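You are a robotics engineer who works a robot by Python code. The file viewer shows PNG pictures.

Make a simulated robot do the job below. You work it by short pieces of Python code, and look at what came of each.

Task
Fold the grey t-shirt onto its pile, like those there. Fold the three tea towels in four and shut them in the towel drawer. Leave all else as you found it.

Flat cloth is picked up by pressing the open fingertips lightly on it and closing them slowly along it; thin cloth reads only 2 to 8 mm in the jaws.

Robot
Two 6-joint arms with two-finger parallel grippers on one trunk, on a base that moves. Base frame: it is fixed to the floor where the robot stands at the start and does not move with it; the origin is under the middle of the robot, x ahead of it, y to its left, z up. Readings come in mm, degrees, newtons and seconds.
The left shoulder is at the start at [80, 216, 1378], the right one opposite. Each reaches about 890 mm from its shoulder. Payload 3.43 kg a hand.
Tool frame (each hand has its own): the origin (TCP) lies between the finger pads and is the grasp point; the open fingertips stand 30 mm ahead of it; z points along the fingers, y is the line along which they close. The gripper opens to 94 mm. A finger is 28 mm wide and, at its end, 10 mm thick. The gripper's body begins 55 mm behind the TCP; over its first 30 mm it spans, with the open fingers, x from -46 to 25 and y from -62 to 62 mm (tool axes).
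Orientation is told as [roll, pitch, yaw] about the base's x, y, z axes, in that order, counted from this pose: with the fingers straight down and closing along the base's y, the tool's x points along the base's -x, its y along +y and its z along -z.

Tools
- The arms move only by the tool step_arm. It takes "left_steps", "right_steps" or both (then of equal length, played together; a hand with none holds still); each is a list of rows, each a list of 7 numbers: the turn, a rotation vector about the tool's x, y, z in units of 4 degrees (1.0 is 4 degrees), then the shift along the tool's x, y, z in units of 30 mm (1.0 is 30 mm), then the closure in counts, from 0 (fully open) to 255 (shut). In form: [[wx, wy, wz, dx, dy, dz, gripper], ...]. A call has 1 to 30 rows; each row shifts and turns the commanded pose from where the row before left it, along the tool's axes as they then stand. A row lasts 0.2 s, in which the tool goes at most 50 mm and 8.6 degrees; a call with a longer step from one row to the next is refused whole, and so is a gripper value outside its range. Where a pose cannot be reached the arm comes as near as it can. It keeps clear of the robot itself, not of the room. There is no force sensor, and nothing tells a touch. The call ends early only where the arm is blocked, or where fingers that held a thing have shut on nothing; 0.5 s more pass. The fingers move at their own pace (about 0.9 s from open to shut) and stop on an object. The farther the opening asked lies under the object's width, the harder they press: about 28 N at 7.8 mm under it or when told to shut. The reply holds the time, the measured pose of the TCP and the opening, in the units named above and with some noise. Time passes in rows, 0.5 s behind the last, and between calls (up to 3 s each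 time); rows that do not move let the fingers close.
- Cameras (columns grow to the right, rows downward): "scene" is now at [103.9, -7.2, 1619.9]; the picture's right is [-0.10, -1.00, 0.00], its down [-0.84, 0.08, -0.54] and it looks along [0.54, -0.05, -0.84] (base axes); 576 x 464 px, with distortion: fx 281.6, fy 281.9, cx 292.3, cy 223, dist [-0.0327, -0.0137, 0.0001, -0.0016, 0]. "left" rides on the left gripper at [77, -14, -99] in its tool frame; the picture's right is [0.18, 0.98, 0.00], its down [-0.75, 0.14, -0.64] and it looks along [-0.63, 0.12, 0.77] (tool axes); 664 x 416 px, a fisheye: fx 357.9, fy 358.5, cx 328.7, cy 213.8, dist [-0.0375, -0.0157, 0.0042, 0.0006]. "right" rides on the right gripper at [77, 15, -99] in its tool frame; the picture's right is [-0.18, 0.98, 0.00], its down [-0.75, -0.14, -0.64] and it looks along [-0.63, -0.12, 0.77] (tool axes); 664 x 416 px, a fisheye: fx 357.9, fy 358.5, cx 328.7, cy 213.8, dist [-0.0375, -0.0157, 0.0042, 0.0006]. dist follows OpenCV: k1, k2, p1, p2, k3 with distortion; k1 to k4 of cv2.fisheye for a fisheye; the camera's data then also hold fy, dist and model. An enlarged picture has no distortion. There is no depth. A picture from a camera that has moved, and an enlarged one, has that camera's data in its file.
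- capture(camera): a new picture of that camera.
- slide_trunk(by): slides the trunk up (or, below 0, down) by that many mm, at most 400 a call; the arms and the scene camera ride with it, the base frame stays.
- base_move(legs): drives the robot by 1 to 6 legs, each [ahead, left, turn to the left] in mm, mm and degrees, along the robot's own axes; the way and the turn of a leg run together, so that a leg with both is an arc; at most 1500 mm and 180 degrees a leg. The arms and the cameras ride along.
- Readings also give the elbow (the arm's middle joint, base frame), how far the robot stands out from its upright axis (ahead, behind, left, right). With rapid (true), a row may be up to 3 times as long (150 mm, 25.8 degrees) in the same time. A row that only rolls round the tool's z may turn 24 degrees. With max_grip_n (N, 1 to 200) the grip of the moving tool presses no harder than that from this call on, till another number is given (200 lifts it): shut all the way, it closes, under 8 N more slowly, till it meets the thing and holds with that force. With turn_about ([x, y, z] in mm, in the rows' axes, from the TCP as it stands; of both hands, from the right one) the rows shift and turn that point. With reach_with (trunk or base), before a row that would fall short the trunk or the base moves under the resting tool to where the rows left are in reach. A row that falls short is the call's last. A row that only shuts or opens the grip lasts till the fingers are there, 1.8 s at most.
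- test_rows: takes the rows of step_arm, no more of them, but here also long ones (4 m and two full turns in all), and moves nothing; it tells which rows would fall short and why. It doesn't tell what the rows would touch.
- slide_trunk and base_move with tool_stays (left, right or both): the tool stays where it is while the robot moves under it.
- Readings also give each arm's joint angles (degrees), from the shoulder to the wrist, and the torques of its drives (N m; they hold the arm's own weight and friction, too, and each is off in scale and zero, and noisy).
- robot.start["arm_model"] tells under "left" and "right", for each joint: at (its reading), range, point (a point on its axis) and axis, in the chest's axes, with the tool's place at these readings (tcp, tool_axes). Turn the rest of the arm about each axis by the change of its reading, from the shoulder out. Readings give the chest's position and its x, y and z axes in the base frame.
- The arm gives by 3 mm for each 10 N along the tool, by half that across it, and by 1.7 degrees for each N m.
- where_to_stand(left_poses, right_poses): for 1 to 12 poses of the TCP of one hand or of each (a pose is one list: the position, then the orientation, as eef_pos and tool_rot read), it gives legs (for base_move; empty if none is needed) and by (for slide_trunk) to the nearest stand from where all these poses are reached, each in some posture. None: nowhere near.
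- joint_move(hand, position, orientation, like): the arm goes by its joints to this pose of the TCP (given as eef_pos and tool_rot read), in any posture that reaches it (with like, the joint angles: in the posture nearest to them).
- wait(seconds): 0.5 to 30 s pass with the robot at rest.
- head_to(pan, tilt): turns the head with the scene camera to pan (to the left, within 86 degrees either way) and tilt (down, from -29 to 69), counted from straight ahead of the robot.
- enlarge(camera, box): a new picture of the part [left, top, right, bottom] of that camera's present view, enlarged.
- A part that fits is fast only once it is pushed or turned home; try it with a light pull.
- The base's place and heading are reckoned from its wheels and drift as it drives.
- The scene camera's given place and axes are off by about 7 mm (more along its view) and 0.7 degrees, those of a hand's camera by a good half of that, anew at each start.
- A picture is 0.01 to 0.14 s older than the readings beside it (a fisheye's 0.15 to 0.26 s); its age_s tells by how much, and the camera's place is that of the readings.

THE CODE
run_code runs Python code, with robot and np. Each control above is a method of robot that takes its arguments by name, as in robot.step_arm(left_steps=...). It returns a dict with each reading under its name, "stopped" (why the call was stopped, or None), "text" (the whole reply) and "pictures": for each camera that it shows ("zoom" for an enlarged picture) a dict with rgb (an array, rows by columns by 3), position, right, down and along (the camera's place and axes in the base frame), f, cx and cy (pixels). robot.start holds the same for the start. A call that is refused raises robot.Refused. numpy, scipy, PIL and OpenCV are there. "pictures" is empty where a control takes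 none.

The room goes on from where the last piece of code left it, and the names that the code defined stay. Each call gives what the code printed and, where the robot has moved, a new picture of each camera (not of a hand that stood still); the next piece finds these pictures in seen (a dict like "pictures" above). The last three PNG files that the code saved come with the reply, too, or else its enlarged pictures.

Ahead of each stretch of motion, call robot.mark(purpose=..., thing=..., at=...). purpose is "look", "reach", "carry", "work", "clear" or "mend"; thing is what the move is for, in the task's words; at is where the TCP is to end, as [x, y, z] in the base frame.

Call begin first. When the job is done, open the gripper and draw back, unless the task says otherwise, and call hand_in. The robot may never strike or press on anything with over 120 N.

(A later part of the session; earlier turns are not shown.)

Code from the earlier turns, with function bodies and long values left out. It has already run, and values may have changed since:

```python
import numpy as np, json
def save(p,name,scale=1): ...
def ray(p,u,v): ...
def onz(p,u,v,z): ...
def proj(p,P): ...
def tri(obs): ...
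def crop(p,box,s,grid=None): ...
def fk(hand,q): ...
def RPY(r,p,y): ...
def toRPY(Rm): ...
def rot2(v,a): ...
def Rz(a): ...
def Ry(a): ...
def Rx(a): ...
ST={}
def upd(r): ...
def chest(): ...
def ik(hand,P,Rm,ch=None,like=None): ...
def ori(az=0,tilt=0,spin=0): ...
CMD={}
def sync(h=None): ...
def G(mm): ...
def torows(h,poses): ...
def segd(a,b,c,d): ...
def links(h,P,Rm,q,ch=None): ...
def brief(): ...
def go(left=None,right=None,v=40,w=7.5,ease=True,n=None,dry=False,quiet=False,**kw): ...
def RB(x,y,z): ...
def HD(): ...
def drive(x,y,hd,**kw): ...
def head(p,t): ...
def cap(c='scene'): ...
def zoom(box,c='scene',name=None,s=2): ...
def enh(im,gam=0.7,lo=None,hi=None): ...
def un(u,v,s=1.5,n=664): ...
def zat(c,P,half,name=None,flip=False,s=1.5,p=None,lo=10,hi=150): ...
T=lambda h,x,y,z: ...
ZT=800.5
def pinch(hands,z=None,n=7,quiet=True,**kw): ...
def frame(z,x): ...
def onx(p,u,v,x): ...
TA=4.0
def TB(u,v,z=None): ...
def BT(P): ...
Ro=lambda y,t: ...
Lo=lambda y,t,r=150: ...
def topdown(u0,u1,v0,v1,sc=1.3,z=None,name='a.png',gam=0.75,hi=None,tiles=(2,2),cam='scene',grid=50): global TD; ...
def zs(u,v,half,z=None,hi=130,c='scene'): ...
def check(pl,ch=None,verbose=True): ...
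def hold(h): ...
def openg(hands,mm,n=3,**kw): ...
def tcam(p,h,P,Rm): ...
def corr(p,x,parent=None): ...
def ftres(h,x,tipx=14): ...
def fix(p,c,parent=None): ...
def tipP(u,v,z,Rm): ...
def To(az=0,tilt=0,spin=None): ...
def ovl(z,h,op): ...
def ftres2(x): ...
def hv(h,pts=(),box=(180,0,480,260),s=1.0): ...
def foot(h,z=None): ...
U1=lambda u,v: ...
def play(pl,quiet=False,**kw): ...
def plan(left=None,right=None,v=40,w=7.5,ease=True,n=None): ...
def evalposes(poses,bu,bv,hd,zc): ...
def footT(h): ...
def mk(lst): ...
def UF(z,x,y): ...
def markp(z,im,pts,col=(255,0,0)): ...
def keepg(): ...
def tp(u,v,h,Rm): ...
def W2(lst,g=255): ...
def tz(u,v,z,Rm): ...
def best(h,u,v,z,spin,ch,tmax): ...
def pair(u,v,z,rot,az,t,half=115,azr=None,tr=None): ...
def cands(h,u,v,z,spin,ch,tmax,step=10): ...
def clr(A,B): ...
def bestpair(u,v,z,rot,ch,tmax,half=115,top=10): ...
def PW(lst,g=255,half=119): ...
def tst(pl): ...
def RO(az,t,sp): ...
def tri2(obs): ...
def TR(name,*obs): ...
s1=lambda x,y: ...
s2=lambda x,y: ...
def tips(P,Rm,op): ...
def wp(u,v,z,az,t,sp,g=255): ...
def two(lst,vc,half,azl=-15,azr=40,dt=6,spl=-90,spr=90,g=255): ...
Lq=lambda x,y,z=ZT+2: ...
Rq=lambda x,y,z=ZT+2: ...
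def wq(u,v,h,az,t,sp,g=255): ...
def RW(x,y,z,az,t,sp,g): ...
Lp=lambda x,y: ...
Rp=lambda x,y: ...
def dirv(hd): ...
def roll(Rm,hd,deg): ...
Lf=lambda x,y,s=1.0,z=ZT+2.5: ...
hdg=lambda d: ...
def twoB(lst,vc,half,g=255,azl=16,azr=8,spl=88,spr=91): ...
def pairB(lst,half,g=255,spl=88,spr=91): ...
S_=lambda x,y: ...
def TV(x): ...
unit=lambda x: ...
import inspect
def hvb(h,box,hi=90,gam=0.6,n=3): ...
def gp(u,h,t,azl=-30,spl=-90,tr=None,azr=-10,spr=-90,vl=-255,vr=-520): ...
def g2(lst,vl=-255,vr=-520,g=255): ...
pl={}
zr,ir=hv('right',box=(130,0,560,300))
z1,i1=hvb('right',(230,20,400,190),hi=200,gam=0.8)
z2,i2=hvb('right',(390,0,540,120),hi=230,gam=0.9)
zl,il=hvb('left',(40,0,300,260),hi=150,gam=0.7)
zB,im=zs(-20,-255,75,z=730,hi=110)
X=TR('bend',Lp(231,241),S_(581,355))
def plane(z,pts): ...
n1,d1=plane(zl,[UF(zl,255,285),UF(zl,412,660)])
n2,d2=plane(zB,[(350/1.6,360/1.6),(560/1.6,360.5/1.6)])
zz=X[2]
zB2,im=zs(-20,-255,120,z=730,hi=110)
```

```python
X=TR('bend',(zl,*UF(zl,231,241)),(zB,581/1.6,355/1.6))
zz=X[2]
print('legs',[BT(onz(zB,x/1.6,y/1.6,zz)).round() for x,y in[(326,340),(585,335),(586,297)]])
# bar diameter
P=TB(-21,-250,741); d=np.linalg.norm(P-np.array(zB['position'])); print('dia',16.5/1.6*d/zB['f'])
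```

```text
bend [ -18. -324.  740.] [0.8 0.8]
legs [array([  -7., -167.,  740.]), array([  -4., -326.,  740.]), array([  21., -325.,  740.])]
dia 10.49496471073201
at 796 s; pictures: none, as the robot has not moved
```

```python
def hp(du,t=35,back=0,g=255,v=-246,ub=-20,zb=741,sp=-90):
    Rm=To(0,t,sp); bar=TB(ub-du,v,zb); return (bar+Rm[:,2]*(16-30-back),Rm,g)
ch=(np.array(ST['chest position']),np.array(ST['chest axes']).T)
print(BT(ch[0]).round())
for du in(0,100,200,250,280,310):
    print(du,[ (t,round(float(ik('left',*hp(du,t)[:2],ch)[1]),1)) for t in(35,25,15,5)])
Lh=[wq(-25,-245,55,-12,37,-92,G(32)),hp(0,35,62,G(32)),hp(0,35,0,G(32))]
pl=plan(left=Lh+[hp(100),hp(200,30),hp(280,20)],v=30); tst(pl)
```

```text
[-489. -433. 1506.]
0 [(35, 20.6), (25, 21.9), (15, 18.8), (5, 11.5)]
100 [(35, 37.6), (25, 41.8), (15, 41.5), (5, 36.7)]
200 [(35, 38.6), (25, 39.8), (15, 42.7), (5, 47.0)]
250 [(35, 34.4), (25, 34.4), (15, 36.6), (5, 40.4)]
280 [(35, -13.5), (25, 32.0), (15, 33.4), (5, 36.8)]
310 [(35, -41.8), (25, -8.7), (15, 30.7), (5, 33.4)]
every row is in reach
at 796 s; pictures: scene
```

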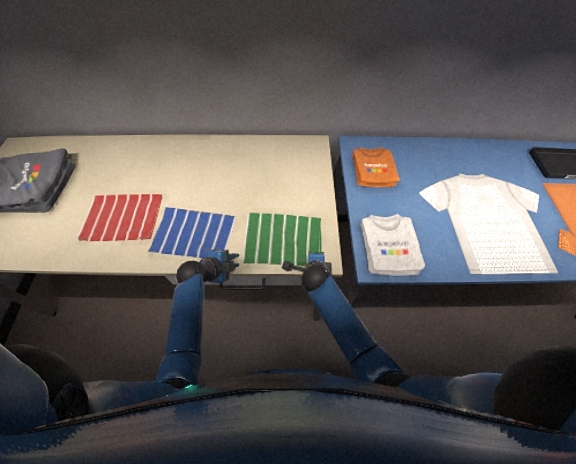

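```python
Lh=[wq(-20,-245,52,-12,30,-92,G(32)),hp(0,24,60,G(32)),hp(0,24,0,G(32))]
robot.mark(purpose='reach',thing='towel drawer',at=list(Lh[-1][0].round()))
go(left=Lh,v=26,w=6)
zl,il=hv('left',box=(130,0,560,300)); zB,im=zs(-20,-255,45,z=760,hi=120); save(il,'a.png'); save(im,'b.png',1.3)
```

```text
left rows 12 margin 21.8 at 11 [ -5   3   0  54  -4 -33 -82] jump 8
arm-arm clearance 120 at 4
left arm-table 123 at 11 hand body-table 29 at 11
left [648.6, -4.6, 753.5] [23.9, 0.2, -85.9] open 31.9 err [ 2.1 -0.4 -0.3] tq [0.33, 8.0, 0.04, 7.39, -0.07, 0.22, 0.12]
right [704.2, -274.0, 889.5] [36.6, -6.0, -87.8] open 22.4 err [ 1.8  0.2 -1.1] tq [1.06, 6.49, -0.32, 4.45, -0.38, 0.42, 0.03]
t 798.5 base [197.6, -221.1, 4.0] chest z 1505.9 stopped None
at 798 s; pictures: scene, left, a.png, b.png
```

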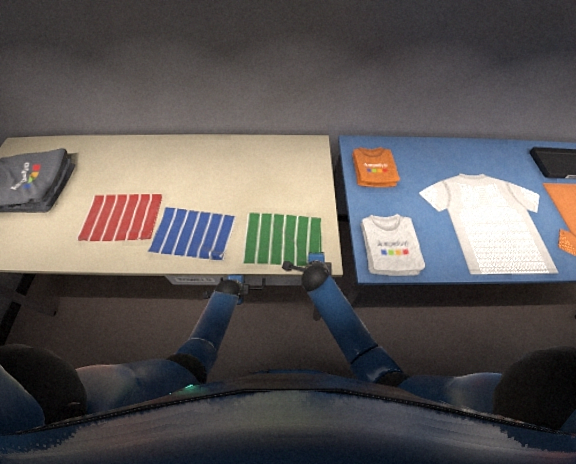

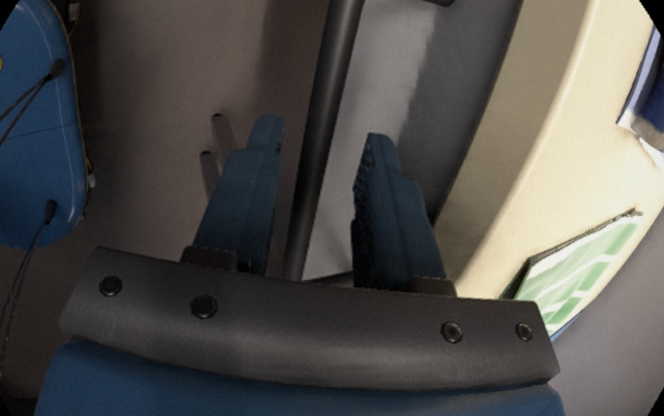

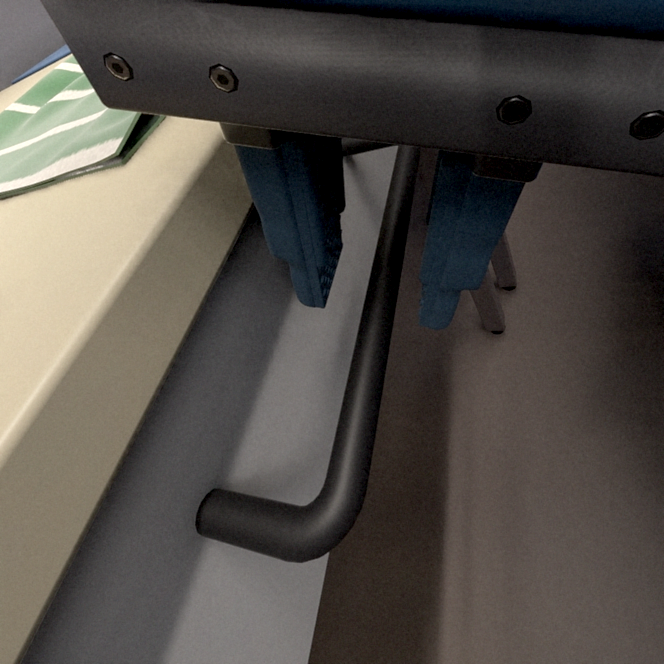

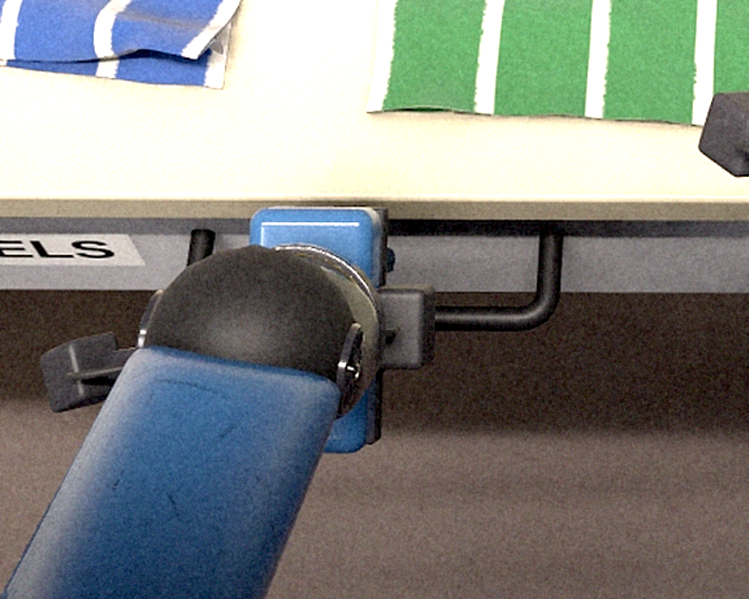

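```python
n3_,d3_=plane(zl,[UF(zl,405,170),UF(zl,346,480)])
for v in(-180,-246):
    P=np.linalg.solve(np.array([n3_,n2,TV([0,1,0])]),[d3_,d2,TV([0,1,0])@TB(0,v,0)]); print(BT(P).round(1))
for P in(TB(-19,-169,741),TB(22,-167,741)): print(UF(zl,*proj(zl,P)[0]))
robot.mark(purpose='work',thing='towel drawer',at=list(hp(200,24)[0].round()))
p,Rm,g=CMD['left']; play({'left':[(p,Rm,255)]},quiet=True); print(ST['left_opening'],ST['left_joint torques'])
go(left=[hp(40,24)],v=10); print(ST['left_opening'])
```

```text
[ -18.  -180.   733.6]
[ -17.7 -246.   732.6]
(np.float64(317.12459964317355), np.float64(565.8032016566941))
(np.float64(175.16284974856444), np.float64(535.066940582085))
10.9 [1.1, 11.31, 0.06, 9.47, -0.31, 1.06, -0.08]
left rows 6 margin 22.8 at 0 [ -6   2   0  55  -4 -33 -82] jump 2
arm-arm clearance 128 at 0
left arm-table 125 at 0 hand body-table 29 at 0
left [609.9, -7.4, 752.2] [23.8, 0.1, -85.5] open 10.9 err [ 3.3 -0.4 -1.6] tq [1.33, 7.06, 0.08, 8.04, -0.31, 0.38, -0.25]
right [704.2, -274.0, 889.5] [36.6, -6.0, -87.8] open 22.4 err [ 1.8  0.2 -1.1] tq [1.16, 6.06, -0.41, 4.29, -0.37, 0.39, 0.03]
t 800.9 base [197.6, -221.1, 4.0] chest z 1505.9 stopped None
10.9
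at 801 s; pictures: scene, left
```

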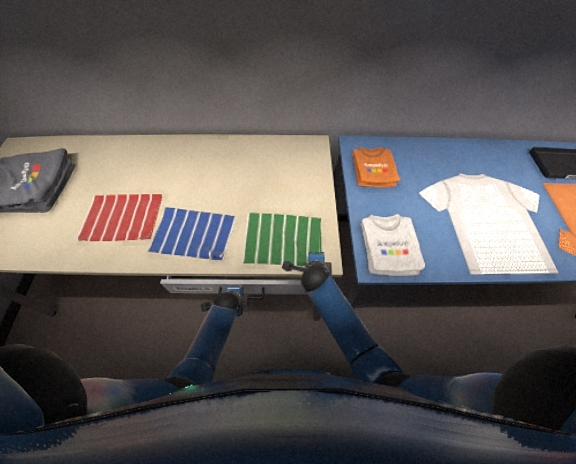

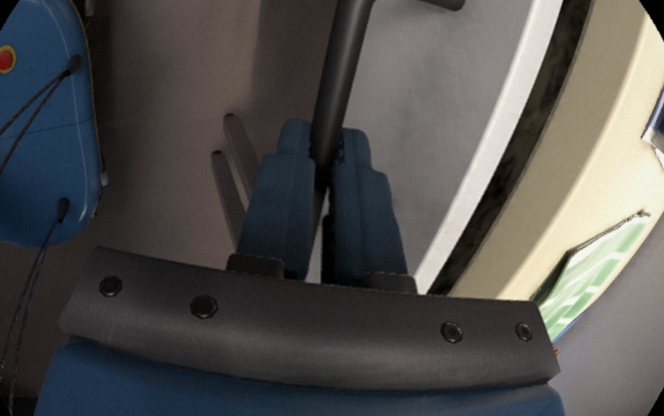

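```python
go(left=[hp(200,24)],v=22); print(ST['left_opening'])
zB,im=zs(-80,-250,130,z=700,hi=120); save(im,'b.png',1.8)
```

```text
left rows 9 margin 32.8 at 0 [ -7  -5   0  63  -5 -34 -80] jump 4
arm-arm clearance 144 at 0
left arm-table 157 at 0 hand body-table 999 at None
left [450.6, -18.8, 752.3] [23.9, 0.1, -85.5] open 10.9 err [ 3.6 -0.7 -1.5] tq [1.01, -2.12, 0.2, 7.98, -0.81, 0.03, 0.09]
right [704.4, -273.8, 889.6] [36.6, -6.0, -87.8] open 22.4 err [ 2.   0.4 -1. ] tq [1.1, 6.38, -0.7, 4.46, -0.33, 0.38, 0.0]
t 803.1 base [197.5, -221.1, 4.0] chest z 1505.9 stopped None
10.9
at 803 s; pictures: scene, left, b.png
```

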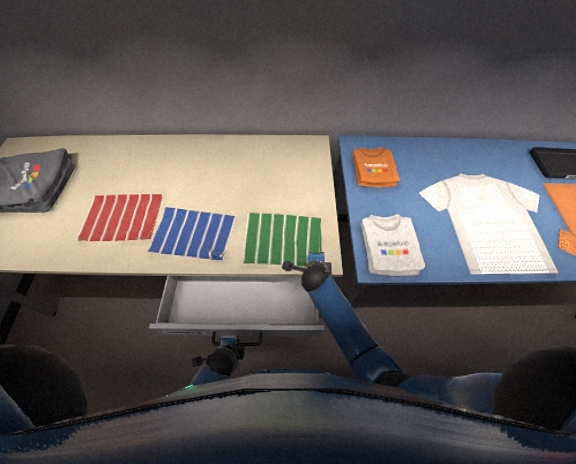

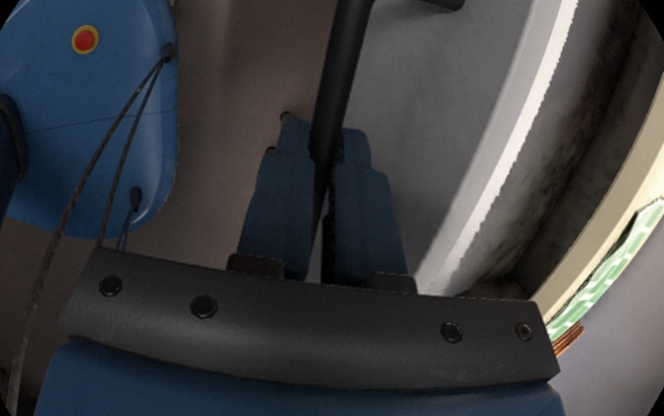

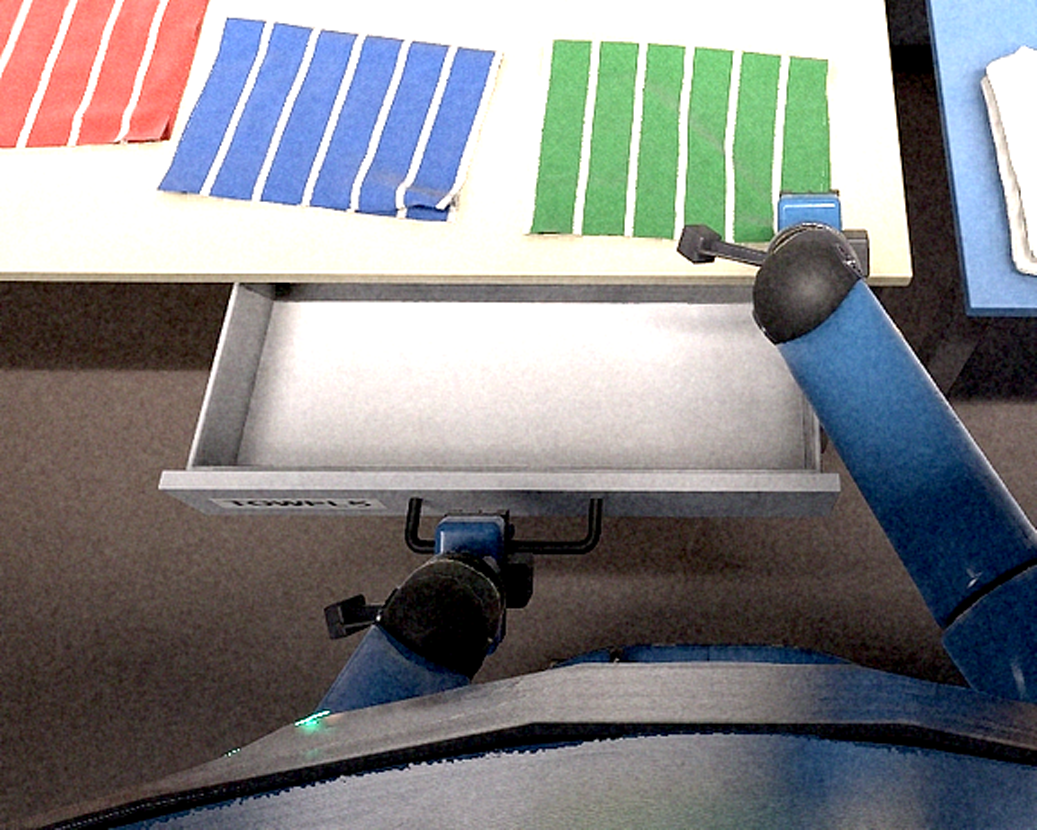

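```python
zA,im=zs(-70,-20,48,z=720,hi=150); save(im,'a.png',1.7)
zC,im=zs(-70,-490,48,z=720,hi=150); save(im,'b.png',1.7)
zl,il=hvb('left',(400,0,664,320),hi=110,gam=0.6); save(il,'c.png',1.3); print(il.shape)
```

```text
(664, 664, 3)
at 803 s; pictures: a.png, b.png, c.png
```

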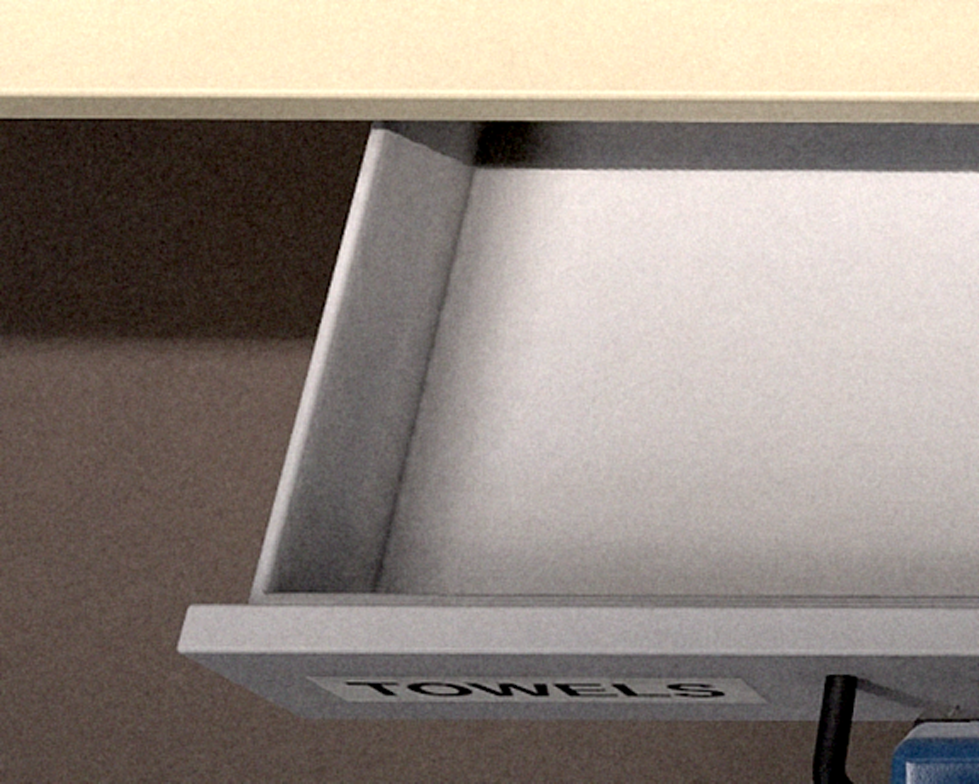

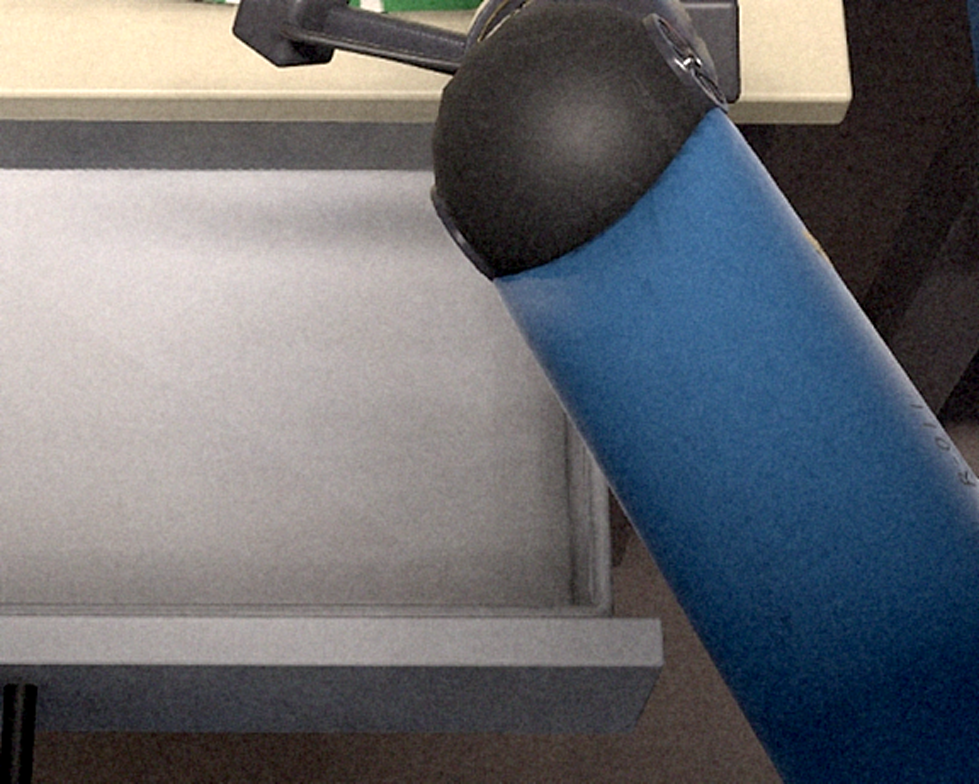

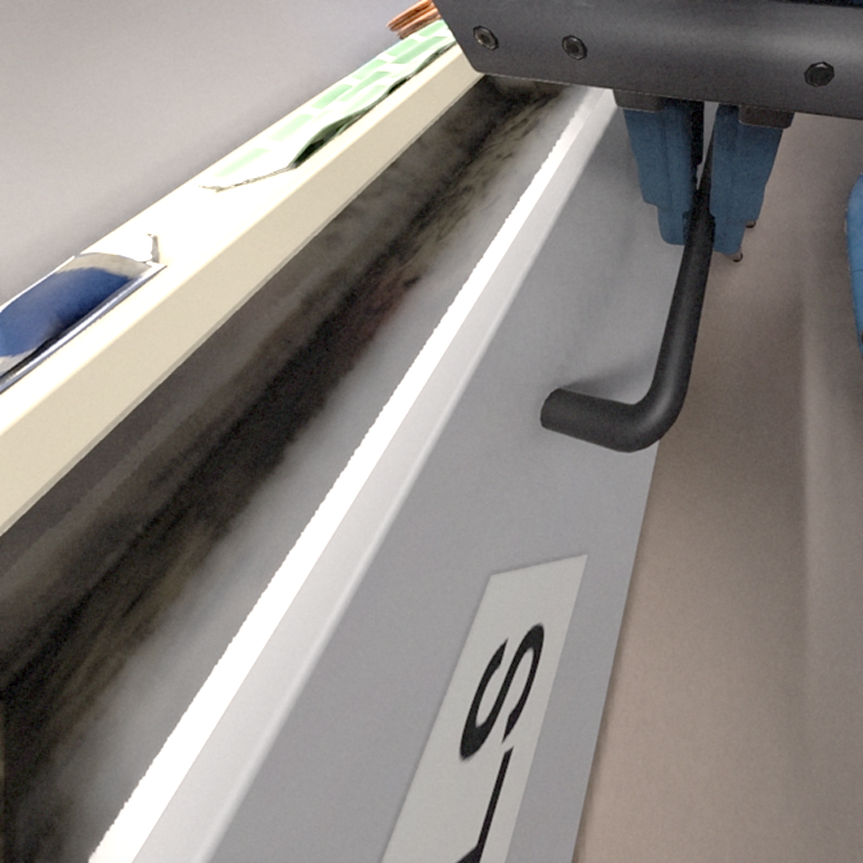

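```python
def onpl(z,x,y,axis,val):
    C=BT(np.array(z['position'])); D=BT(onz(z,x,y,600))-C; s=(val-C[axis])/D[axis]; return C+s*D
k=1.7
uf=-176
print('leg root',onpl(zA,841/k,680/k,2,735).round(),onpl(zA,841/k,680/k,0,uf).round())
pt=onpl(zA,178/k,652/k,0,uf); pb=onpl(zA,300/k,718/k,0,uf); print('panel L top/bottom',pt.round(),pb.round())
pt2=onpl(zC,663/k,665/k,0,uf); pb2=onpl(zC,636/k,731/k,0,uf); print('panel R',pt2.round(),pb2.round())
bk=onpl(zA,188/k,605/k,2,pt[2]); print('panel back edge',bk.round())
for zt in(pt[2]-5,pt[2]-15,pt[2]-25):
    a=onpl(zA,268/k,593/k,2,zt); a2=onpl(zA,386/k,128/k,2,zt); b=onpl(zC,595/k,604/k,2,zt)
    f=onpl(zA,376/k,592/k,1,a[1]); f2=onpl(zA,474/k,167/k,1,a2[1]); f3=onpl(zC,573/k,600/k,1,b[1])
    print(round(zt),'inner top',a.round(),a2.round(),b.round(),'floor',f.round(),f2.round(),f3.round())
print('left cam: panel top front edge',onpl(zl,*UF(zl,620/1.3,110/1.3),0,uf).round(),onpl(zl,*UF(zl,215/1.3,862/1.3),0,uf).round(), 'bottom',onpl(zl,*UF(zl,590/1.3,790/1.3),0,uf).round(),'root',onpl(zl,*UF(zl,549/1.3,408/1.3),0,uf).round())
```

```text
leg root [-175. -165.  735.] [-176. -166.  740.]
panel L top/bottom [-176.   44.  781.] [-176.   46.  674.]
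panel R [-176. -538.  777.] [-176. -539.  671.]
panel back edge [-161.   45.  781.]
776 inner top [-156.   22.  776.] [ 10.  22. 776.] [-157. -517.  776.] floor [-136.   22.  691.] [ 28.  22. 692.] [-134. -517.  685.]
766 inner top [-154.   27.  766.] [ 14.  27. 766.] [-154. -518.  766.] floor [-133.   27.  680.] [ 32.  27. 682.] [-132. -518.  674.]
756 inner top [-151.   31.  756.] [ 18.  32. 756.] [-152. -519.  756.] floor [-131.   31.  670.] [ 36.  32. 671.] [-129. -519.  663.]
left cam: panel top front edge [-176. -285.  764.] [-176. -116.  766.] bottom [-176.  -88.  660.] root [-176. -173.  736.]
at 803 s; pictures: none, as the robot has not moved
```

```python
def mid(un,vn,uf,vf,far,tn,tf,h=0,spf=180,spn=0):
    hd=np.degrees(np.arctan2(vf-vn,uf-un))
    Rn=To(hd,tn,hd+spn); Rf=To(hd,tf,hd+spf)
    Pn=tipP(un,vn,ZT+h,Rn); Pf=tipP(uf,vf,ZT+h,Rf)
    return (Pf,Rf,Pn,Rn) if far=='left' else (Pn,Rn,Pf,Rf)
import itertools,time
t0=time.time(); res=[]
for far,(bv,hd),zc,tf,tn in itertools.product(['left'],[(-430,0),(-350,0),(-350,-15),(-500,0),(-500,15),(-280,-15)],[1250,1320],[8,16,24],[0,10]):
    m,c=evalposes([mid(68,-398,245,-402,far,tn,tf)],-497,bv,hd,zc); res.append((min(m,c/3),m,c,far,bv,hd,zc,tf,tn))
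print(time.time()-t0)
for r in sorted(res,reverse=True)[:25]: print(r)
```

```text
0.0639810562133789
(np.float64(-6.9), np.float64(-6.9), 1, 'left', -350, -15, 1320, 8, 10)
(np.float64(-6.9), np.float64(-6.9), -14, 'left', -350, -15, 1320, 8, 0)
(-7.333333333333333, np.float64(4.8), -22, 'left', -280, -15, 1250, 16, 10)
(np.float64(-8.1), np.float64(-8.1), 1, 'left', -280, -15, 1250, 8, 10)
(np.float64(-8.1), np.float64(-8.1), -13, 'left', -280, -15, 1250, 8, 0)
(np.float64(-8.2), np.float64(-8.2), -8, 'left', -280, -15, 1320, 16, 10)
(np.float64(-8.2), np.float64(-8.2), -24, 'left', -280, -15, 1320, 16, 0)
(-8.666666666666666, np.float64(5.8), -26, 'left', -350, -15, 1250, 8, 10)
(np.float64(-8.8), np.float64(-8.8), -25, 'left', -430, 0, 1320, 16, 10)
(np.float64(-9.0), np.float64(-9.0), -25, 'left', -350, 0, 1250, 16, 10)
(np.float64(-9.9), np.float64(-9.9), -23, 'left', -430, 0, 1250, 8, 10)
(-10.0, np.float64(-1.1), -30, 'left', -500, 0, 1320, 16, 10)
(-10.333333333333334, np.float64(5.8), -31, 'left', -350, -15, 1320, 16, 10)
(-10.333333333333334, np.float64(-2.2), -31, 'left', -500, 0, 1250, 8, 10)
(-10.666666666666666, np.float64(2.4), -32, 'left', -280, -15, 1320, 24, 10)
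(-11.0, np.float64(-9.9), -33, 'left', -430, 0, 1250, 8, 0)
(-12.0, np.float64(4.8), -36, 'left', -280, -15, 1250, 16, 0)
(-12.0, np.float64(-10.2), -36, 'left', -350, 0, 1320, 24, 10)
(-12.333333333333334, np.float64(14.4), -37, 'left', -280, -15, 1250, 24, 10)
(-12.333333333333334, np.float64(5.8), -37, 'left', -350, -15, 1250, 8, 0)
(-12.666666666666666, np.float64(-9.0), -38, 'left', -350, 0, 1250, 16, 0)
(-13.0, np.float64(-8.8), -39, 'left', -430, 0, 1320, 16, 0)
(-13.333333333333334, np.float64(13.9), -40, 'left', -350, -15, 1250, 16, 10)
(-13.666666666666666, np.float64(-2.2), -41, 'left', -500, 0, 1250, 8, 0)
(-14.333333333333334, np.float64(5.8), -43, 'left', -350, -15, 1320, 16, 0)
at 803 s; pictures: none, as the robot has not moved
```

```python
def okbase(bu,bv,D=290,r=190):
    if bu>-200: return False
    def dr(u0,v0,v1): return np.hypot(max(0,u0-bu),max(0,v0-bv,bv-v1))
    return dr(24-D,-545,42)>=r+15 and dr(-22-D,-330,-162)>=r-5
def search(un,vn,uf,vf,bus,bvs,hds,zcs,D=290,top=15,tfs=(0,8,16),tns=(0,)):
    res=[]
    for bu,bv,hd,zc,tf,tn in itertools.product(bus,bvs,hds,zcs,tfs,tns):
        if not okbase(bu,bv,D): continue
        far='left' if hd<0 else 'right'
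        for spf in((-180,0) if far=='left' else (180,0)):
            m,c=evalposes([mid(un,vn,uf,vf,far,tn,tf,spf=spf)],bu,bv,hd,zc); res.append((round(float(min(m,c/3,14)-0.15*tf-0.1*abs(tn)),1),float(m),c,far,bu,bv,hd,zc,tf,tn,spf))
    res.sort(reverse=True)
    for r in res[:top]: print(r)
    return res
r=search(68,-398,245,-402,[-497],range(-700,-50,50),[-50,-40,-30,-20,20,30,40,50],[1250,1320,1380],tns=(0,8))
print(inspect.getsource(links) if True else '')
```

```text
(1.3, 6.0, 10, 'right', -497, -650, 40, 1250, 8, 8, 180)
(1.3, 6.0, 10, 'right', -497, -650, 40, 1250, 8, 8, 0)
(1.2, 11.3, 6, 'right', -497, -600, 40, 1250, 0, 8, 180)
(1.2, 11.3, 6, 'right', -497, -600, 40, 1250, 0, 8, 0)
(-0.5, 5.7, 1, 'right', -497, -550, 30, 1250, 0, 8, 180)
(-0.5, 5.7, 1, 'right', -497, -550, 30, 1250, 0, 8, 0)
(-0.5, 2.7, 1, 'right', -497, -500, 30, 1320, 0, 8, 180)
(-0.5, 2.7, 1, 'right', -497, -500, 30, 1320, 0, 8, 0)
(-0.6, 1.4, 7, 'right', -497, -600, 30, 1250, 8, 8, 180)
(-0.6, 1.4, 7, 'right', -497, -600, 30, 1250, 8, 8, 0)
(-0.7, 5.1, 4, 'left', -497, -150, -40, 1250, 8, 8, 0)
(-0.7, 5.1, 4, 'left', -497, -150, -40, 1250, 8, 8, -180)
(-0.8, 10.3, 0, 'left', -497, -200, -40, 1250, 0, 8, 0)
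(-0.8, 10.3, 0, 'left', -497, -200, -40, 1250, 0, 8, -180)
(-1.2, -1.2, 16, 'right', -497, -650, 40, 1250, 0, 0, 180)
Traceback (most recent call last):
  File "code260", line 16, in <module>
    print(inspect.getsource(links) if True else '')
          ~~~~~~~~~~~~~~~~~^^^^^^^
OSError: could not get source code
at 803 s; pictures: none, as the robot has not moved
```

```python
def detail(pose,bu,bv,hd,zc):
    PL,RL,PR,RR=pose; ch=(TB(bu,bv,zc),Rz(TA+hd))
    ql,ml=ik('left',PL,RL,ch); qr,mr=ik('right',PR,RR,ch)
    A=links('left',PL,RL,ql,ch); B=links('right',PR,RR,qr,ch)
    print('L',np.round(ql),round(ml,1)); print('R',np.round(qr),round(mr,1))
    for n,S in(('L',A),('R',B)):
        for a,b,r in S: print(n,BT(a).round(),BT(b).round(),r)
    print(np.array([[round(segd(a,b,c,e)-r1-r2) for c,e,r2 in B] for a,b,r1 in A]))
detail(mid(68,-398,245,-402,'right',8,0),-497,-600,40,1250)
```

```text
L [-41.  51.   0.  43.   0. -86.  -0.] 12.1
R [  10.   51.    0.   42.   -0.  -93. -149.] 11.3
L [-270. -390. 1050.] [  49. -397. 1035.] 48
L [  49. -397. 1035.] [  76. -398.  918.] 48
L [  77. -438.  903.] [  79. -358.  903.] 36
L [  71. -398.  882.] [  80. -398.  812.] 20
L [  -6. -396.  926.] [  23. -397.  931.] 28
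R [ -32. -561. 1053.] [ 245. -402. 1036.] 48
R [ 245. -402. 1036.] [ 235. -402.  916.] 48
R [ 236. -362.  900.] [ 234. -442.  900.] 36
R [ 245. -402.  880.] [ 245. -402.  810.] 20
R [ 315. -404.  936.] [ 285. -403.  936.] 28
[[  6  99 146 182 180]
 [  6  63  76 105 134]
 [ 67  74  85 113 146]
 [117 100 109 125 173]
 [ 87 136 150 179 206]]
at 803 s; pictures: none, as the robot has not moved
```

```python
r=search(62,-398,246,-402,[-497],range(-700,-50,50),[-50,-40,-30,-20,20,30,40,50],[1250,1320,1380],tns=(15,25,35),tfs=(0,8),top=0)
def show(r,top=14):
    rr=sorted([(round(min(m,c/3,12)-0.1*tf-0.05*tn,1),m,c,far,bu,bv,hd,zc,tf,tn,spf) for s,m,c,far,bu,bv,hd,zc,tf,tn,spf in r if spf==0],reverse=True)
    for x in rr[:top]: print(x)
show(r,24)
```

```text
(10.8, 14.4, 51, 'right', -497, -650, 50, 1250, 0, 25, 0)
(10.8, 13.4, 44, 'left', -497, -150, -50, 1250, 0, 25, 0)
(10.8, 12.5, 45, 'right', -497, -600, 50, 1320, 0, 25, 0)
(10.4, 11.7, 38, 'left', -497, -200, -50, 1320, 0, 25, 0)
(10.2, 22.1, 43, 'right', -497, -550, 50, 1320, 0, 35, 0)
(10.2, 17.5, 40, 'right', -497, -500, 40, 1320, 0, 35, 0)
(10.2, 15.9, 43, 'right', -497, -550, 40, 1250, 0, 35, 0)
(10.2, 15.4, 38, 'right', -497, -500, 30, 1250, 0, 35, 0)
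(10.2, 14.5, 40, 'left', -497, -200, -50, 1250, 0, 35, 0)
(10.2, 14.4, 73, 'right', -497, -650, 50, 1250, 0, 35, 0)
(10.2, 14.1, 48, 'right', -497, -600, 50, 1250, 0, 35, 0)
(10.2, 13.4, 66, 'left', -497, -150, -50, 1250, 0, 35, 0)
(10.2, 12.5, 71, 'right', -497, -600, 50, 1320, 0, 35, 0)
(9.9, 21.7, 41, 'right', -497, -650, 50, 1250, 8, 25, 0)
(9.9, 18.4, 36, 'right', -497, -600, 40, 1250, 8, 25, 0)
(9.9, 11.7, 63, 'left', -497, -200, -50, 1320, 0, 35, 0)
(9.7, 10.9, 47, 'right', -497, -600, 40, 1250, 0, 25, 0)
(9.6, 21.4, 34, 'left', -497, -250, -50, 1320, 0, 35, 0)
(9.6, 16.3, 34, 'left', -497, -250, -40, 1250, 0, 35, 0)
(9.6, 12.5, 35, 'right', -497, -600, 50, 1320, 8, 25, 0)
(9.4, 21.7, 61, 'right', -497, -650, 50, 1250, 8, 35, 0)
(9.4, 20.9, 54, 'left', -497, -150, -50, 1250, 8, 35, 0)
(9.4, 19.8, 58, 'right', -497, -600, 50, 1320, 8, 35, 0)
(9.4, 19.1, 50, 'left', -497, -200, -50, 1320, 8, 35, 0)
at 803 s; pictures: none, as the robot has not moved
```

```python
p=cap('left'); save(enh(p['rgb'],0.6,0,140)[::-1,::-1],'a.png',1.6)
zl,il=hvb('left',(0,0,260,416),hi=140,gam=0.6); save(il,'b.png',1.3); print(il.shape, BT(np.array(zl['position'])).round())
print({k:v for k,v in robot.start.items() if k not in('text','pictures','arm_model')})
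print(robot.start['text'][:1500])
```

```text
(664, 664, 3) [-270. -176.  833.]
{'stopped': None, 'clock': 0.0, 'left_eef_pos': [515.8, 266.7, 897.4], 'left_tool_rot': [0.0, 0.0, 0.0], 'left_opening': 94.1, 'left_joint angles': [6.7, 14.4, 0.0, 94.2, 0.0, -108.6, -6.7], 'left_joint torques': [0.82, 12.87, 0.13, 8.15, 0.06, -0.19, 0.1], 'left_elbow': [205.0, 230.0, 1035.9], 'right_eef_pos': [459.1, -217.0, 909.5], 'right_tool_rot': [0.0, 0.0, 0.1], 'right_opening': 94.1, 'right_joint angles': [0.2, 5.7, 0.0, 107.9, 0.0, -113.6, -0.3], 'right_joint torques': [1.24, 7.83, -0.57, 4.08, -0.05, 0.03, 0.04], 'right_elbow': [153.0, -216.0, 1021.0], 'trunk travel left (down, up)': [-710.0, 130.0], 'robot x, y, heading': [-3.4, -0.3, -0.1], 'stands out': [560.0, 330.0, 330.0, 300.0], 'chest position': [0.3, 0.0, 1378.0], 'chest axes': [[1.0, 0.0, -0.0002], [0.0, 1.0, 0.0], [0.0002, 0.0, 1.0]], 'head pan, tilt': [-5.6, 57.4]}
clock: 0.0
left_eef_pos: [515.8, 266.7, 897.4]
left_tool_rot: [0.0, 0.0, 0.0]
left_opening: 94.1
left_joint angles: [6.7, 14.4, 0.0, 94.2, 0.0, -108.6, -6.7]
left_joint torques: [0.82, 12.87, 0.13, 8.15, 0.06, -0.19, 0.1]
left_elbow: [205.0, 230.0, 1035.9]
right_eef_pos: [459.1, -217.0, 909.5]
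right_tool_rot: [0.0, 0.0, 0.1]
right_opening: 94.1
right_joint angles: [0.2, 5.7, 0.0, 107.9, 0.0, -113.6, -0.3]
right_joint torques: [1.24, 7.83, -0.57, 4.08, -0.05, 0.03, 0.04]
right_elbow: [153.0, -216.0, 1021.0]
trunk travel left (down, up): [-710.0, 130.0]
robot x, y, heading: [-3.4, -0.3, -0.1]
stands out: [560.0, 330.0, 330.0, 300.0]
chest position: [0.3, 0.0, 1378.0]
chest axes: [[1.0, 0.0, -0.0002], [0.0, 1.0, 0.0], [0.0002, 0.0, 1.0]]
head pan, tilt: [-5.6, 57.4]
at 803 s; pictures: a.png, b.png
```

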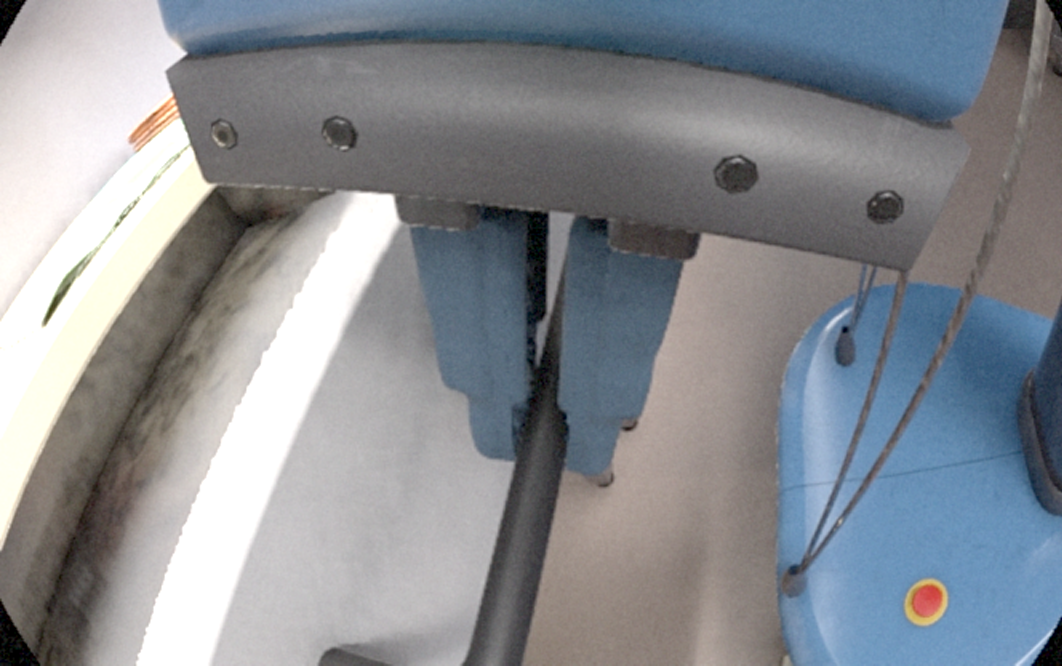

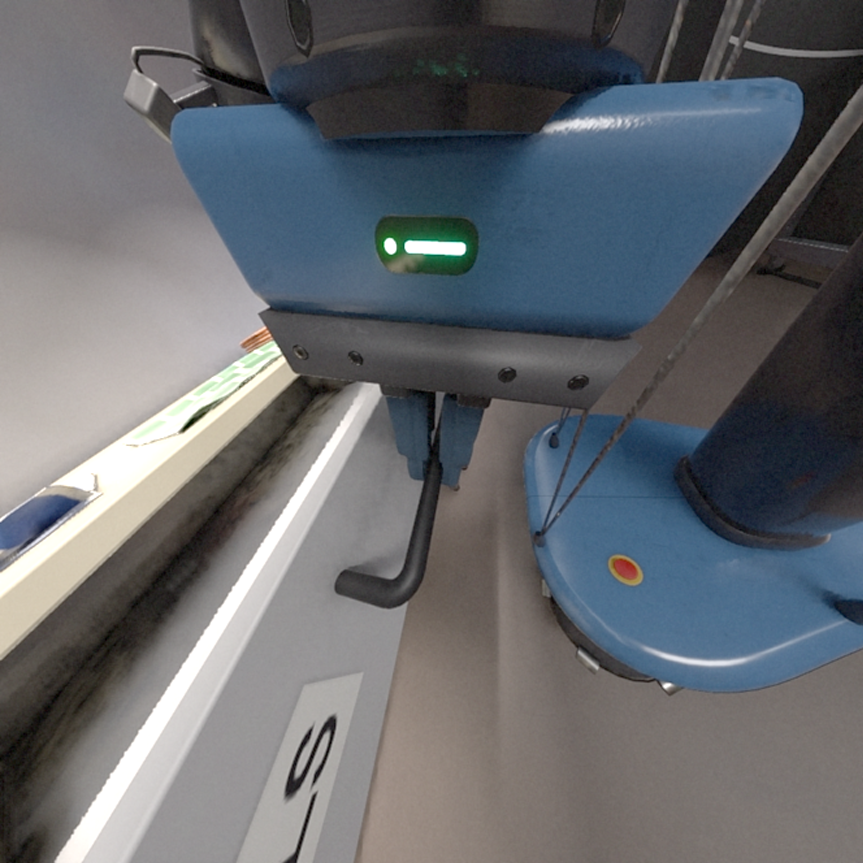

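```python
k=1.3; b0=BT(np.array(ST['chest position'])); print(b0)
for zb in(200,260,320):
    a=onpl(zl,*UF(zl,541/k,538/k),2,zb); b=onpl(zl,*UF(zl,555/k,440/k),2,zb); f=onpl(zl,*UF(zl,525/k,480/k),2,zb); c=onpl(zl,*UF(zl,680/k,475/k),2,zb)
    print(zb,'anchors rel',(a-b0)[:2].round(),(b-b0)[:2].round(),'front',(f-b0)[:2].round(),'column',(c-b0)[:2].round())
for x,y in[(640,405),(750,255),(860,100),(582,415),(672,60),(720,60),(745,50)]:
    print((x,y),[(onpl(zl,*UF(zl,x/k,y/k),1,b0[1]+dv)-[b0[0],b0[1],0]).round().tolist() for dv in(130,60,-60,-130)])
```

```text
[-487.30991857 -433.26238385 1505.9       ]
200 anchors rel [216.  86.] [ 132. -227.] front [239. -80.] column [-107.  -86.]
260 anchors rel [216. 102.] [ 140. -181.] front [237. -48.] column [-77. -54.]
320 anchors rel [216. 118.] [ 148. -135.] front [235. -16.] column [-46. -21.]
(640, 405) [[145.0, 130.0, 697.0], [105.0, 60.0, 623.0], [37.0, -60.0, 495.0], [-3.0, -130.0, 420.0]]
(750, 255) [[128.0, 130.0, 776.0], [80.0, 60.0, 744.0], [-4.0, -60.0, 689.0], [-52.0, -130.0, 658.0]]
(860, 100) [[122.0, 130.0, 809.0], [70.0, 60.0, 795.0], [-19.0, -60.0, 772.0], [-71.0, -130.0, 758.0]]
(582, 415) [[177.0, 130.0, 695.0], [155.0, 60.0, 619.0], [118.0, -60.0, 488.0], [96.0, -130.0, 412.0]]
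(672, 60) [[167.0, 130.0, 837.0], [140.0, 60.0, 838.0], [93.0, -60.0, 841.0], [66.0, -130.0, 843.0]]
(720, 60) [[156.0, 130.0, 831.0], [123.0, 60.0, 830.0], [66.0, -60.0, 828.0], [33.0, -130.0, 827.0]]
(745, 50) [[152.0, 130.0, 830.0], [116.0, 60.0, 829.0], [54.0, -60.0, 826.0], [18.0, -130.0, 824.0]]
at 803 s; pictures: none, as the robot has not moved
```

```python
def cabok(bu,bv,hd,D,m=12):
    pts=[Rz(hd)@np.array([x,y,0.]) for x,y in[(177,130),(177,-130),(165,0),(125,130),(125,-130),(-80,100),(-80,-100),(0,120),(0,-120)]]
    for q in pts:
        u,v=bu+q[0],bv+q[1]
        dr=lambda u0,v0,v1:np.hypot(max(0,u0-u),max(0,v0-v,v-v1))
        if u>10-m-10 or dr(24-D,-545,42)<m or dr(-23-D,-332,-162)<m: return False
    return True
def search2(un,vn,uf,vf,bus,bvs,hds,zcs,D=295,top=12,tfs=(0,8,16),tns=(20,28,35)):
    res=[]
    for bu,bv,hd in itertools.product(bus,bvs,hds):
        if not cabok(bu,bv,hd,D): continue
        far='left' if hd<0 else 'right'
        for zc,tf,tn in itertools.product(zcs,tfs,tns):
            m,c=evalposes([mid(un,vn,uf,vf,far,tn,tf,spf=0)],bu,bv,hd,zc); res.append((round(float(min(m,c/3,12)-0.1*tf-0.05*tn-0.02*abs(hd)),1),float(m),c,far,bu,bv,hd,zc,tf,tn))
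    res.sort(reverse=True)
    for r in res[:top]: print(r)
    return res
print('green'); r=search2(62,-398,246,-402,[-500,-515,-530],range(-700,-50,50),[-50,-40,-30,-20,20,30,40,50],[1200,1250,1320])
print('blue'); r=search2(98,-44,270,-60,[-500,-515,-530],range(-400,300,50),[-50,-40,-30,-20,20,30,40,50],[1200,1250,1320])
print('red'); r=search2(160,258,350,262,[-300,-350,-400,-450],range(0,500,50),[-50,-40,-30,20,30,40,50],[1250,1320,1380])
```

```text
green
(10.0, 13.2, 40, 'right', -500, -650, 50, 1250, 0, 20)
(9.8, 13.7, 43, 'right', -500, -600, 40, 1200, 0, 28)
(9.6, 17.5, 36, 'right', -515, -600, 50, 1250, 0, 28)
(9.6, 14.2, 49, 'right', -515, -650, 50, 1200, 0, 28)
(9.6, 13.2, 58, 'right', -500, -650, 50, 1250, 0, 28)
(9.6, 12.2, 38, 'right', -530, -600, 50, 1250, 0, 28)
(9.5, 11.9, 48, 'right', -500, -650, 50, 1200, 0, 28)
(9.4, 14.8, 36, 'right', -530, -550, 40, 1200, 0, 35)
(9.4, 14.2, 46, 'right', -515, -550, 40, 1250, 0, 35)
(9.4, 13.7, 56, 'right', -500, -600, 40, 1200, 0, 35)
(9.3, 14.6, 35, 'right', -500, -600, 50, 1250, 0, 28)
(9.2, 20.9, 44, 'right', -500, -550, 50, 1320, 0, 35)
blue
(9.2, 14.9, 37, 'right', -515, -200, 50, 1250, 0, 35)
(8.8, 14.0, 34, 'right', -515, -150, 40, 1250, 0, 35)
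(6.6, 12.2, 28, 'right', -530, -200, 50, 1200, 0, 35)
(6.0, 14.9, 31, 'left', -500, 250, -50, 1200, 16, 35)
(5.9, 12.1, 26, 'left', -500, 150, -50, 1250, 0, 35)
(5.9, 9.5, 31, 'left', -515, 200, -50, 1200, 8, 35)
(5.9, 9.1, 26, 'right', -515, -200, 50, 1200, 0, 35)
(5.8, 14.9, 28, 'right', -515, -200, 50, 1250, 8, 35)
(5.8, 14.5, 25, 'right', -530, -150, 40, 1200, 0, 35)
(5.6, 15.3, 27, 'right', -530, -150, 40, 1250, 8, 35)
(5.4, 15.6, 27, 'left', -500, 200, -50, 1200, 8, 35)
(5.4, 7.9, 24, 'left', -500, 100, -40, 1250, 0, 35)
red
(10.4, 19.2, 40, 'left', -300, 400, -30, 1320, 0, 20)
(10.4, 19.1, 59, 'left', -300, 450, -30, 1320, 0, 20)
(10.4, 16.5, 53, 'left', -300, 400, -30, 1380, 0, 20)
(10.4, 13.4, 47, 'left', -350, 450, -30, 1250, 0, 20)
(10.3, 11.9, 40, 'left', -350, 400, -30, 1320, 0, 20)
(10.2, 25.5, 40, 'left', -300, 400, -40, 1380, 0, 20)
(10.2, 20.8, 60, 'left', -300, 450, -40, 1380, 0, 20)
(10.2, 17.7, 49, 'left', -300, 450, -40, 1320, 0, 20)
(10.2, 17.0, 46, 'left', -350, 450, -40, 1320, 0, 20)
(10.2, 15.5, 47, 'right', -300, 200, 20, 1380, 0, 28)
(10.2, 13.1, 42, 'left', -350, 400, -40, 1380, 0, 20)
(10.0, 26.6, 51, 'left', -300, 350, -30, 1380, 0, 28)
at 803 s; pictures: none, as the robot has not moved
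```

```python
robot.mark(purpose='work',thing='towel drawer',at=list(hp(297,24)[0].round()))
upd(robot.base_move(legs=[[-35,0,0]])); sync(); brief()
p,Rm,g=CMD['left']; print(BT(p).round(1),BT(np.array(ST['chest position'])).round(1))
tgt=hp(298,24)[0]; d=(BT(tgt)-BT(p))[0]; print(d)
go(left=[(p+TV([d,0,0]),Rm,255)],v=10); print(ST['left_opening'])
zB,im=zs(-120,-250,130,z=700,hi=120); save(im,'b.png',1.8)
```

```text
left [416.3, -21.3, 752.3] [23.9, 0.1, -85.5] open 10.9 err [0. 0. 0.] tq [0.7, -1.96, 0.15, 7.71, -0.27, 0.43, -0.31]
right [669.6, -277.0, 889.9] [36.7, -6.0, -87.9] open 22.4 err [0. 0. 0.] tq [1.09, 6.52, -0.5, 4.58, -0.39, 0.38, 0.04]
t 804.6 base [169.7, -225.8, 4.1] chest z 1505.8 stopped None
[-256.6 -247.   752.3] [-522.5 -433.  1505.8]
-67.13913819546883
left rows 8 margin 33.5 at 7 [-40 -32   0  80 -29 -33 -26] jump 8
arm-arm clearance 219 at 0
left arm-table 316 at 0 hand body-table 999 at None
left [352.1, -25.9, 752.3] [24.1, 0.2, -85.3] open 10.9 err [2.8 0.1 0. ] tq [1.21, -5.7, 0.02, 4.86, 0.04, -0.12, -0.11]
right [670.2, -277.0, 889.6] [36.6, -6.0, -87.9] open 22.4 err [ 0.6  0.  -0.3] tq [0.94, 6.36, -0.15, 4.2, -0.38, 0.42, 0.09]
t 806.5 base [169.9, -225.8, 4.1] chest z 1505.9 stopped None
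10.9
at 807 s; pictures: scene, right, left, b.png
```

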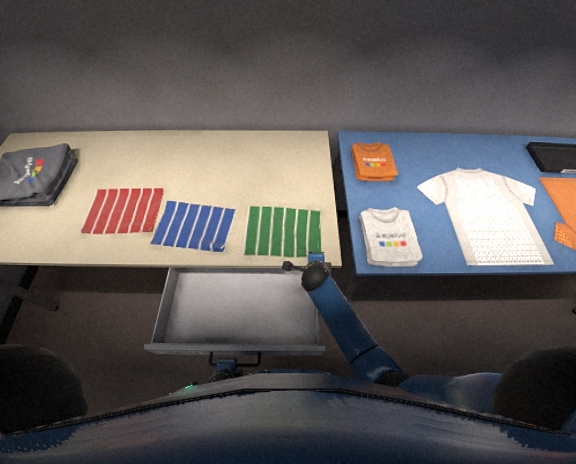

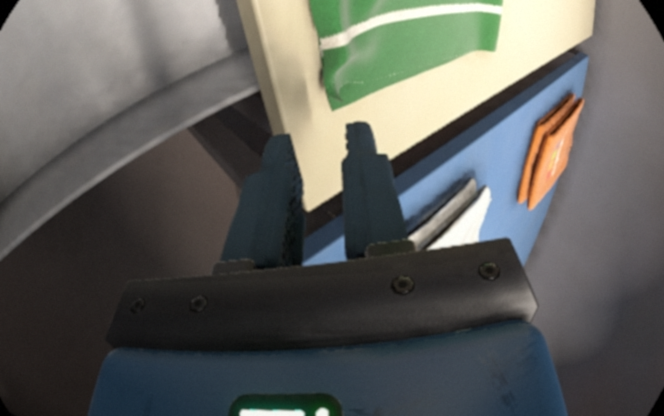

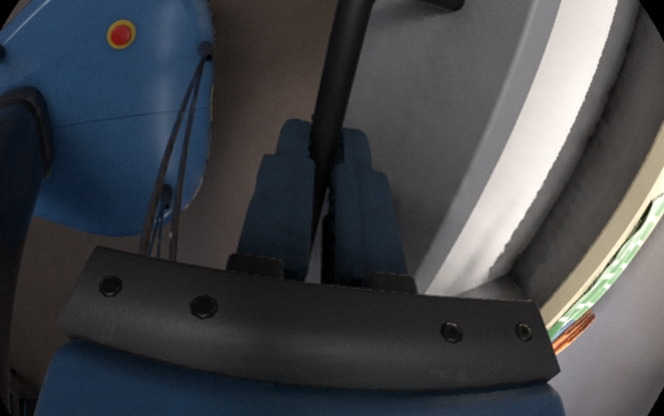

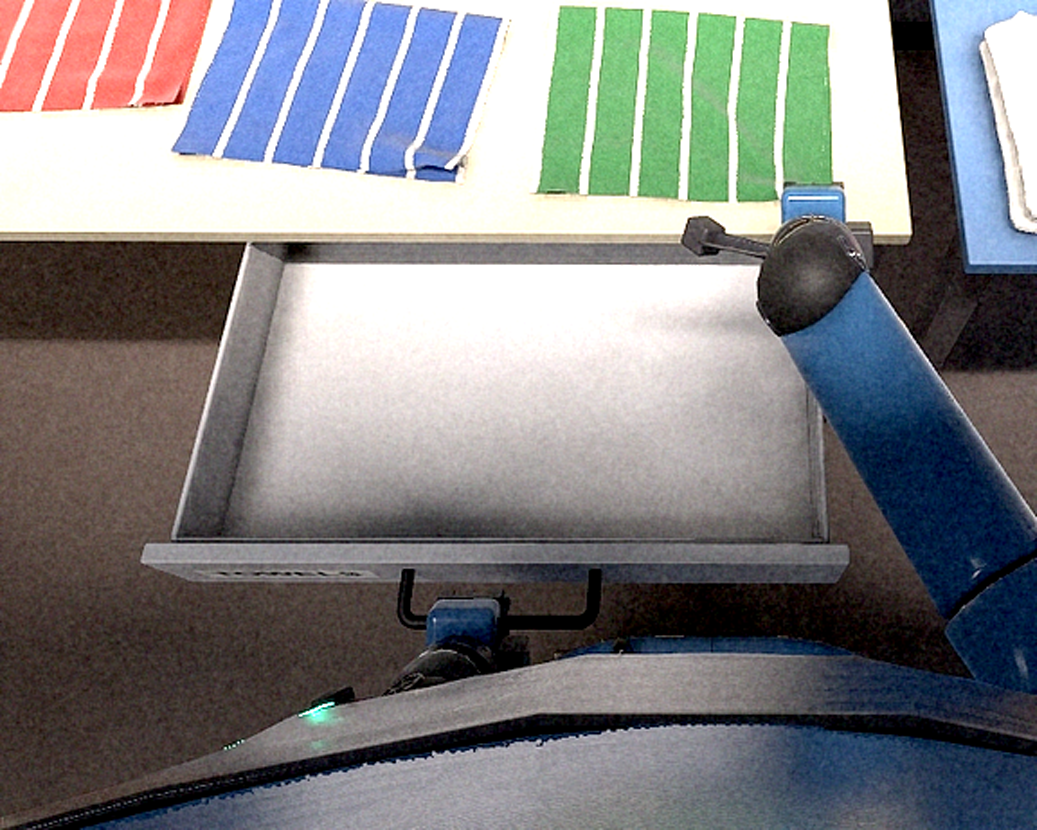

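```python
zr,ir=hvb('right',(0,0,300,280),hi=170,gam=0.8); save(ir,'a.png',1.3)
zC,im=zs(-130,-490,60,z=720,hi=150); save(im,'b.png',1.5)
topdown(0,330,-600,-200,2.2,name='c.png',gam=0.9)
```

```text
at 807 s; pictures: a.png, b.png, c.png
```

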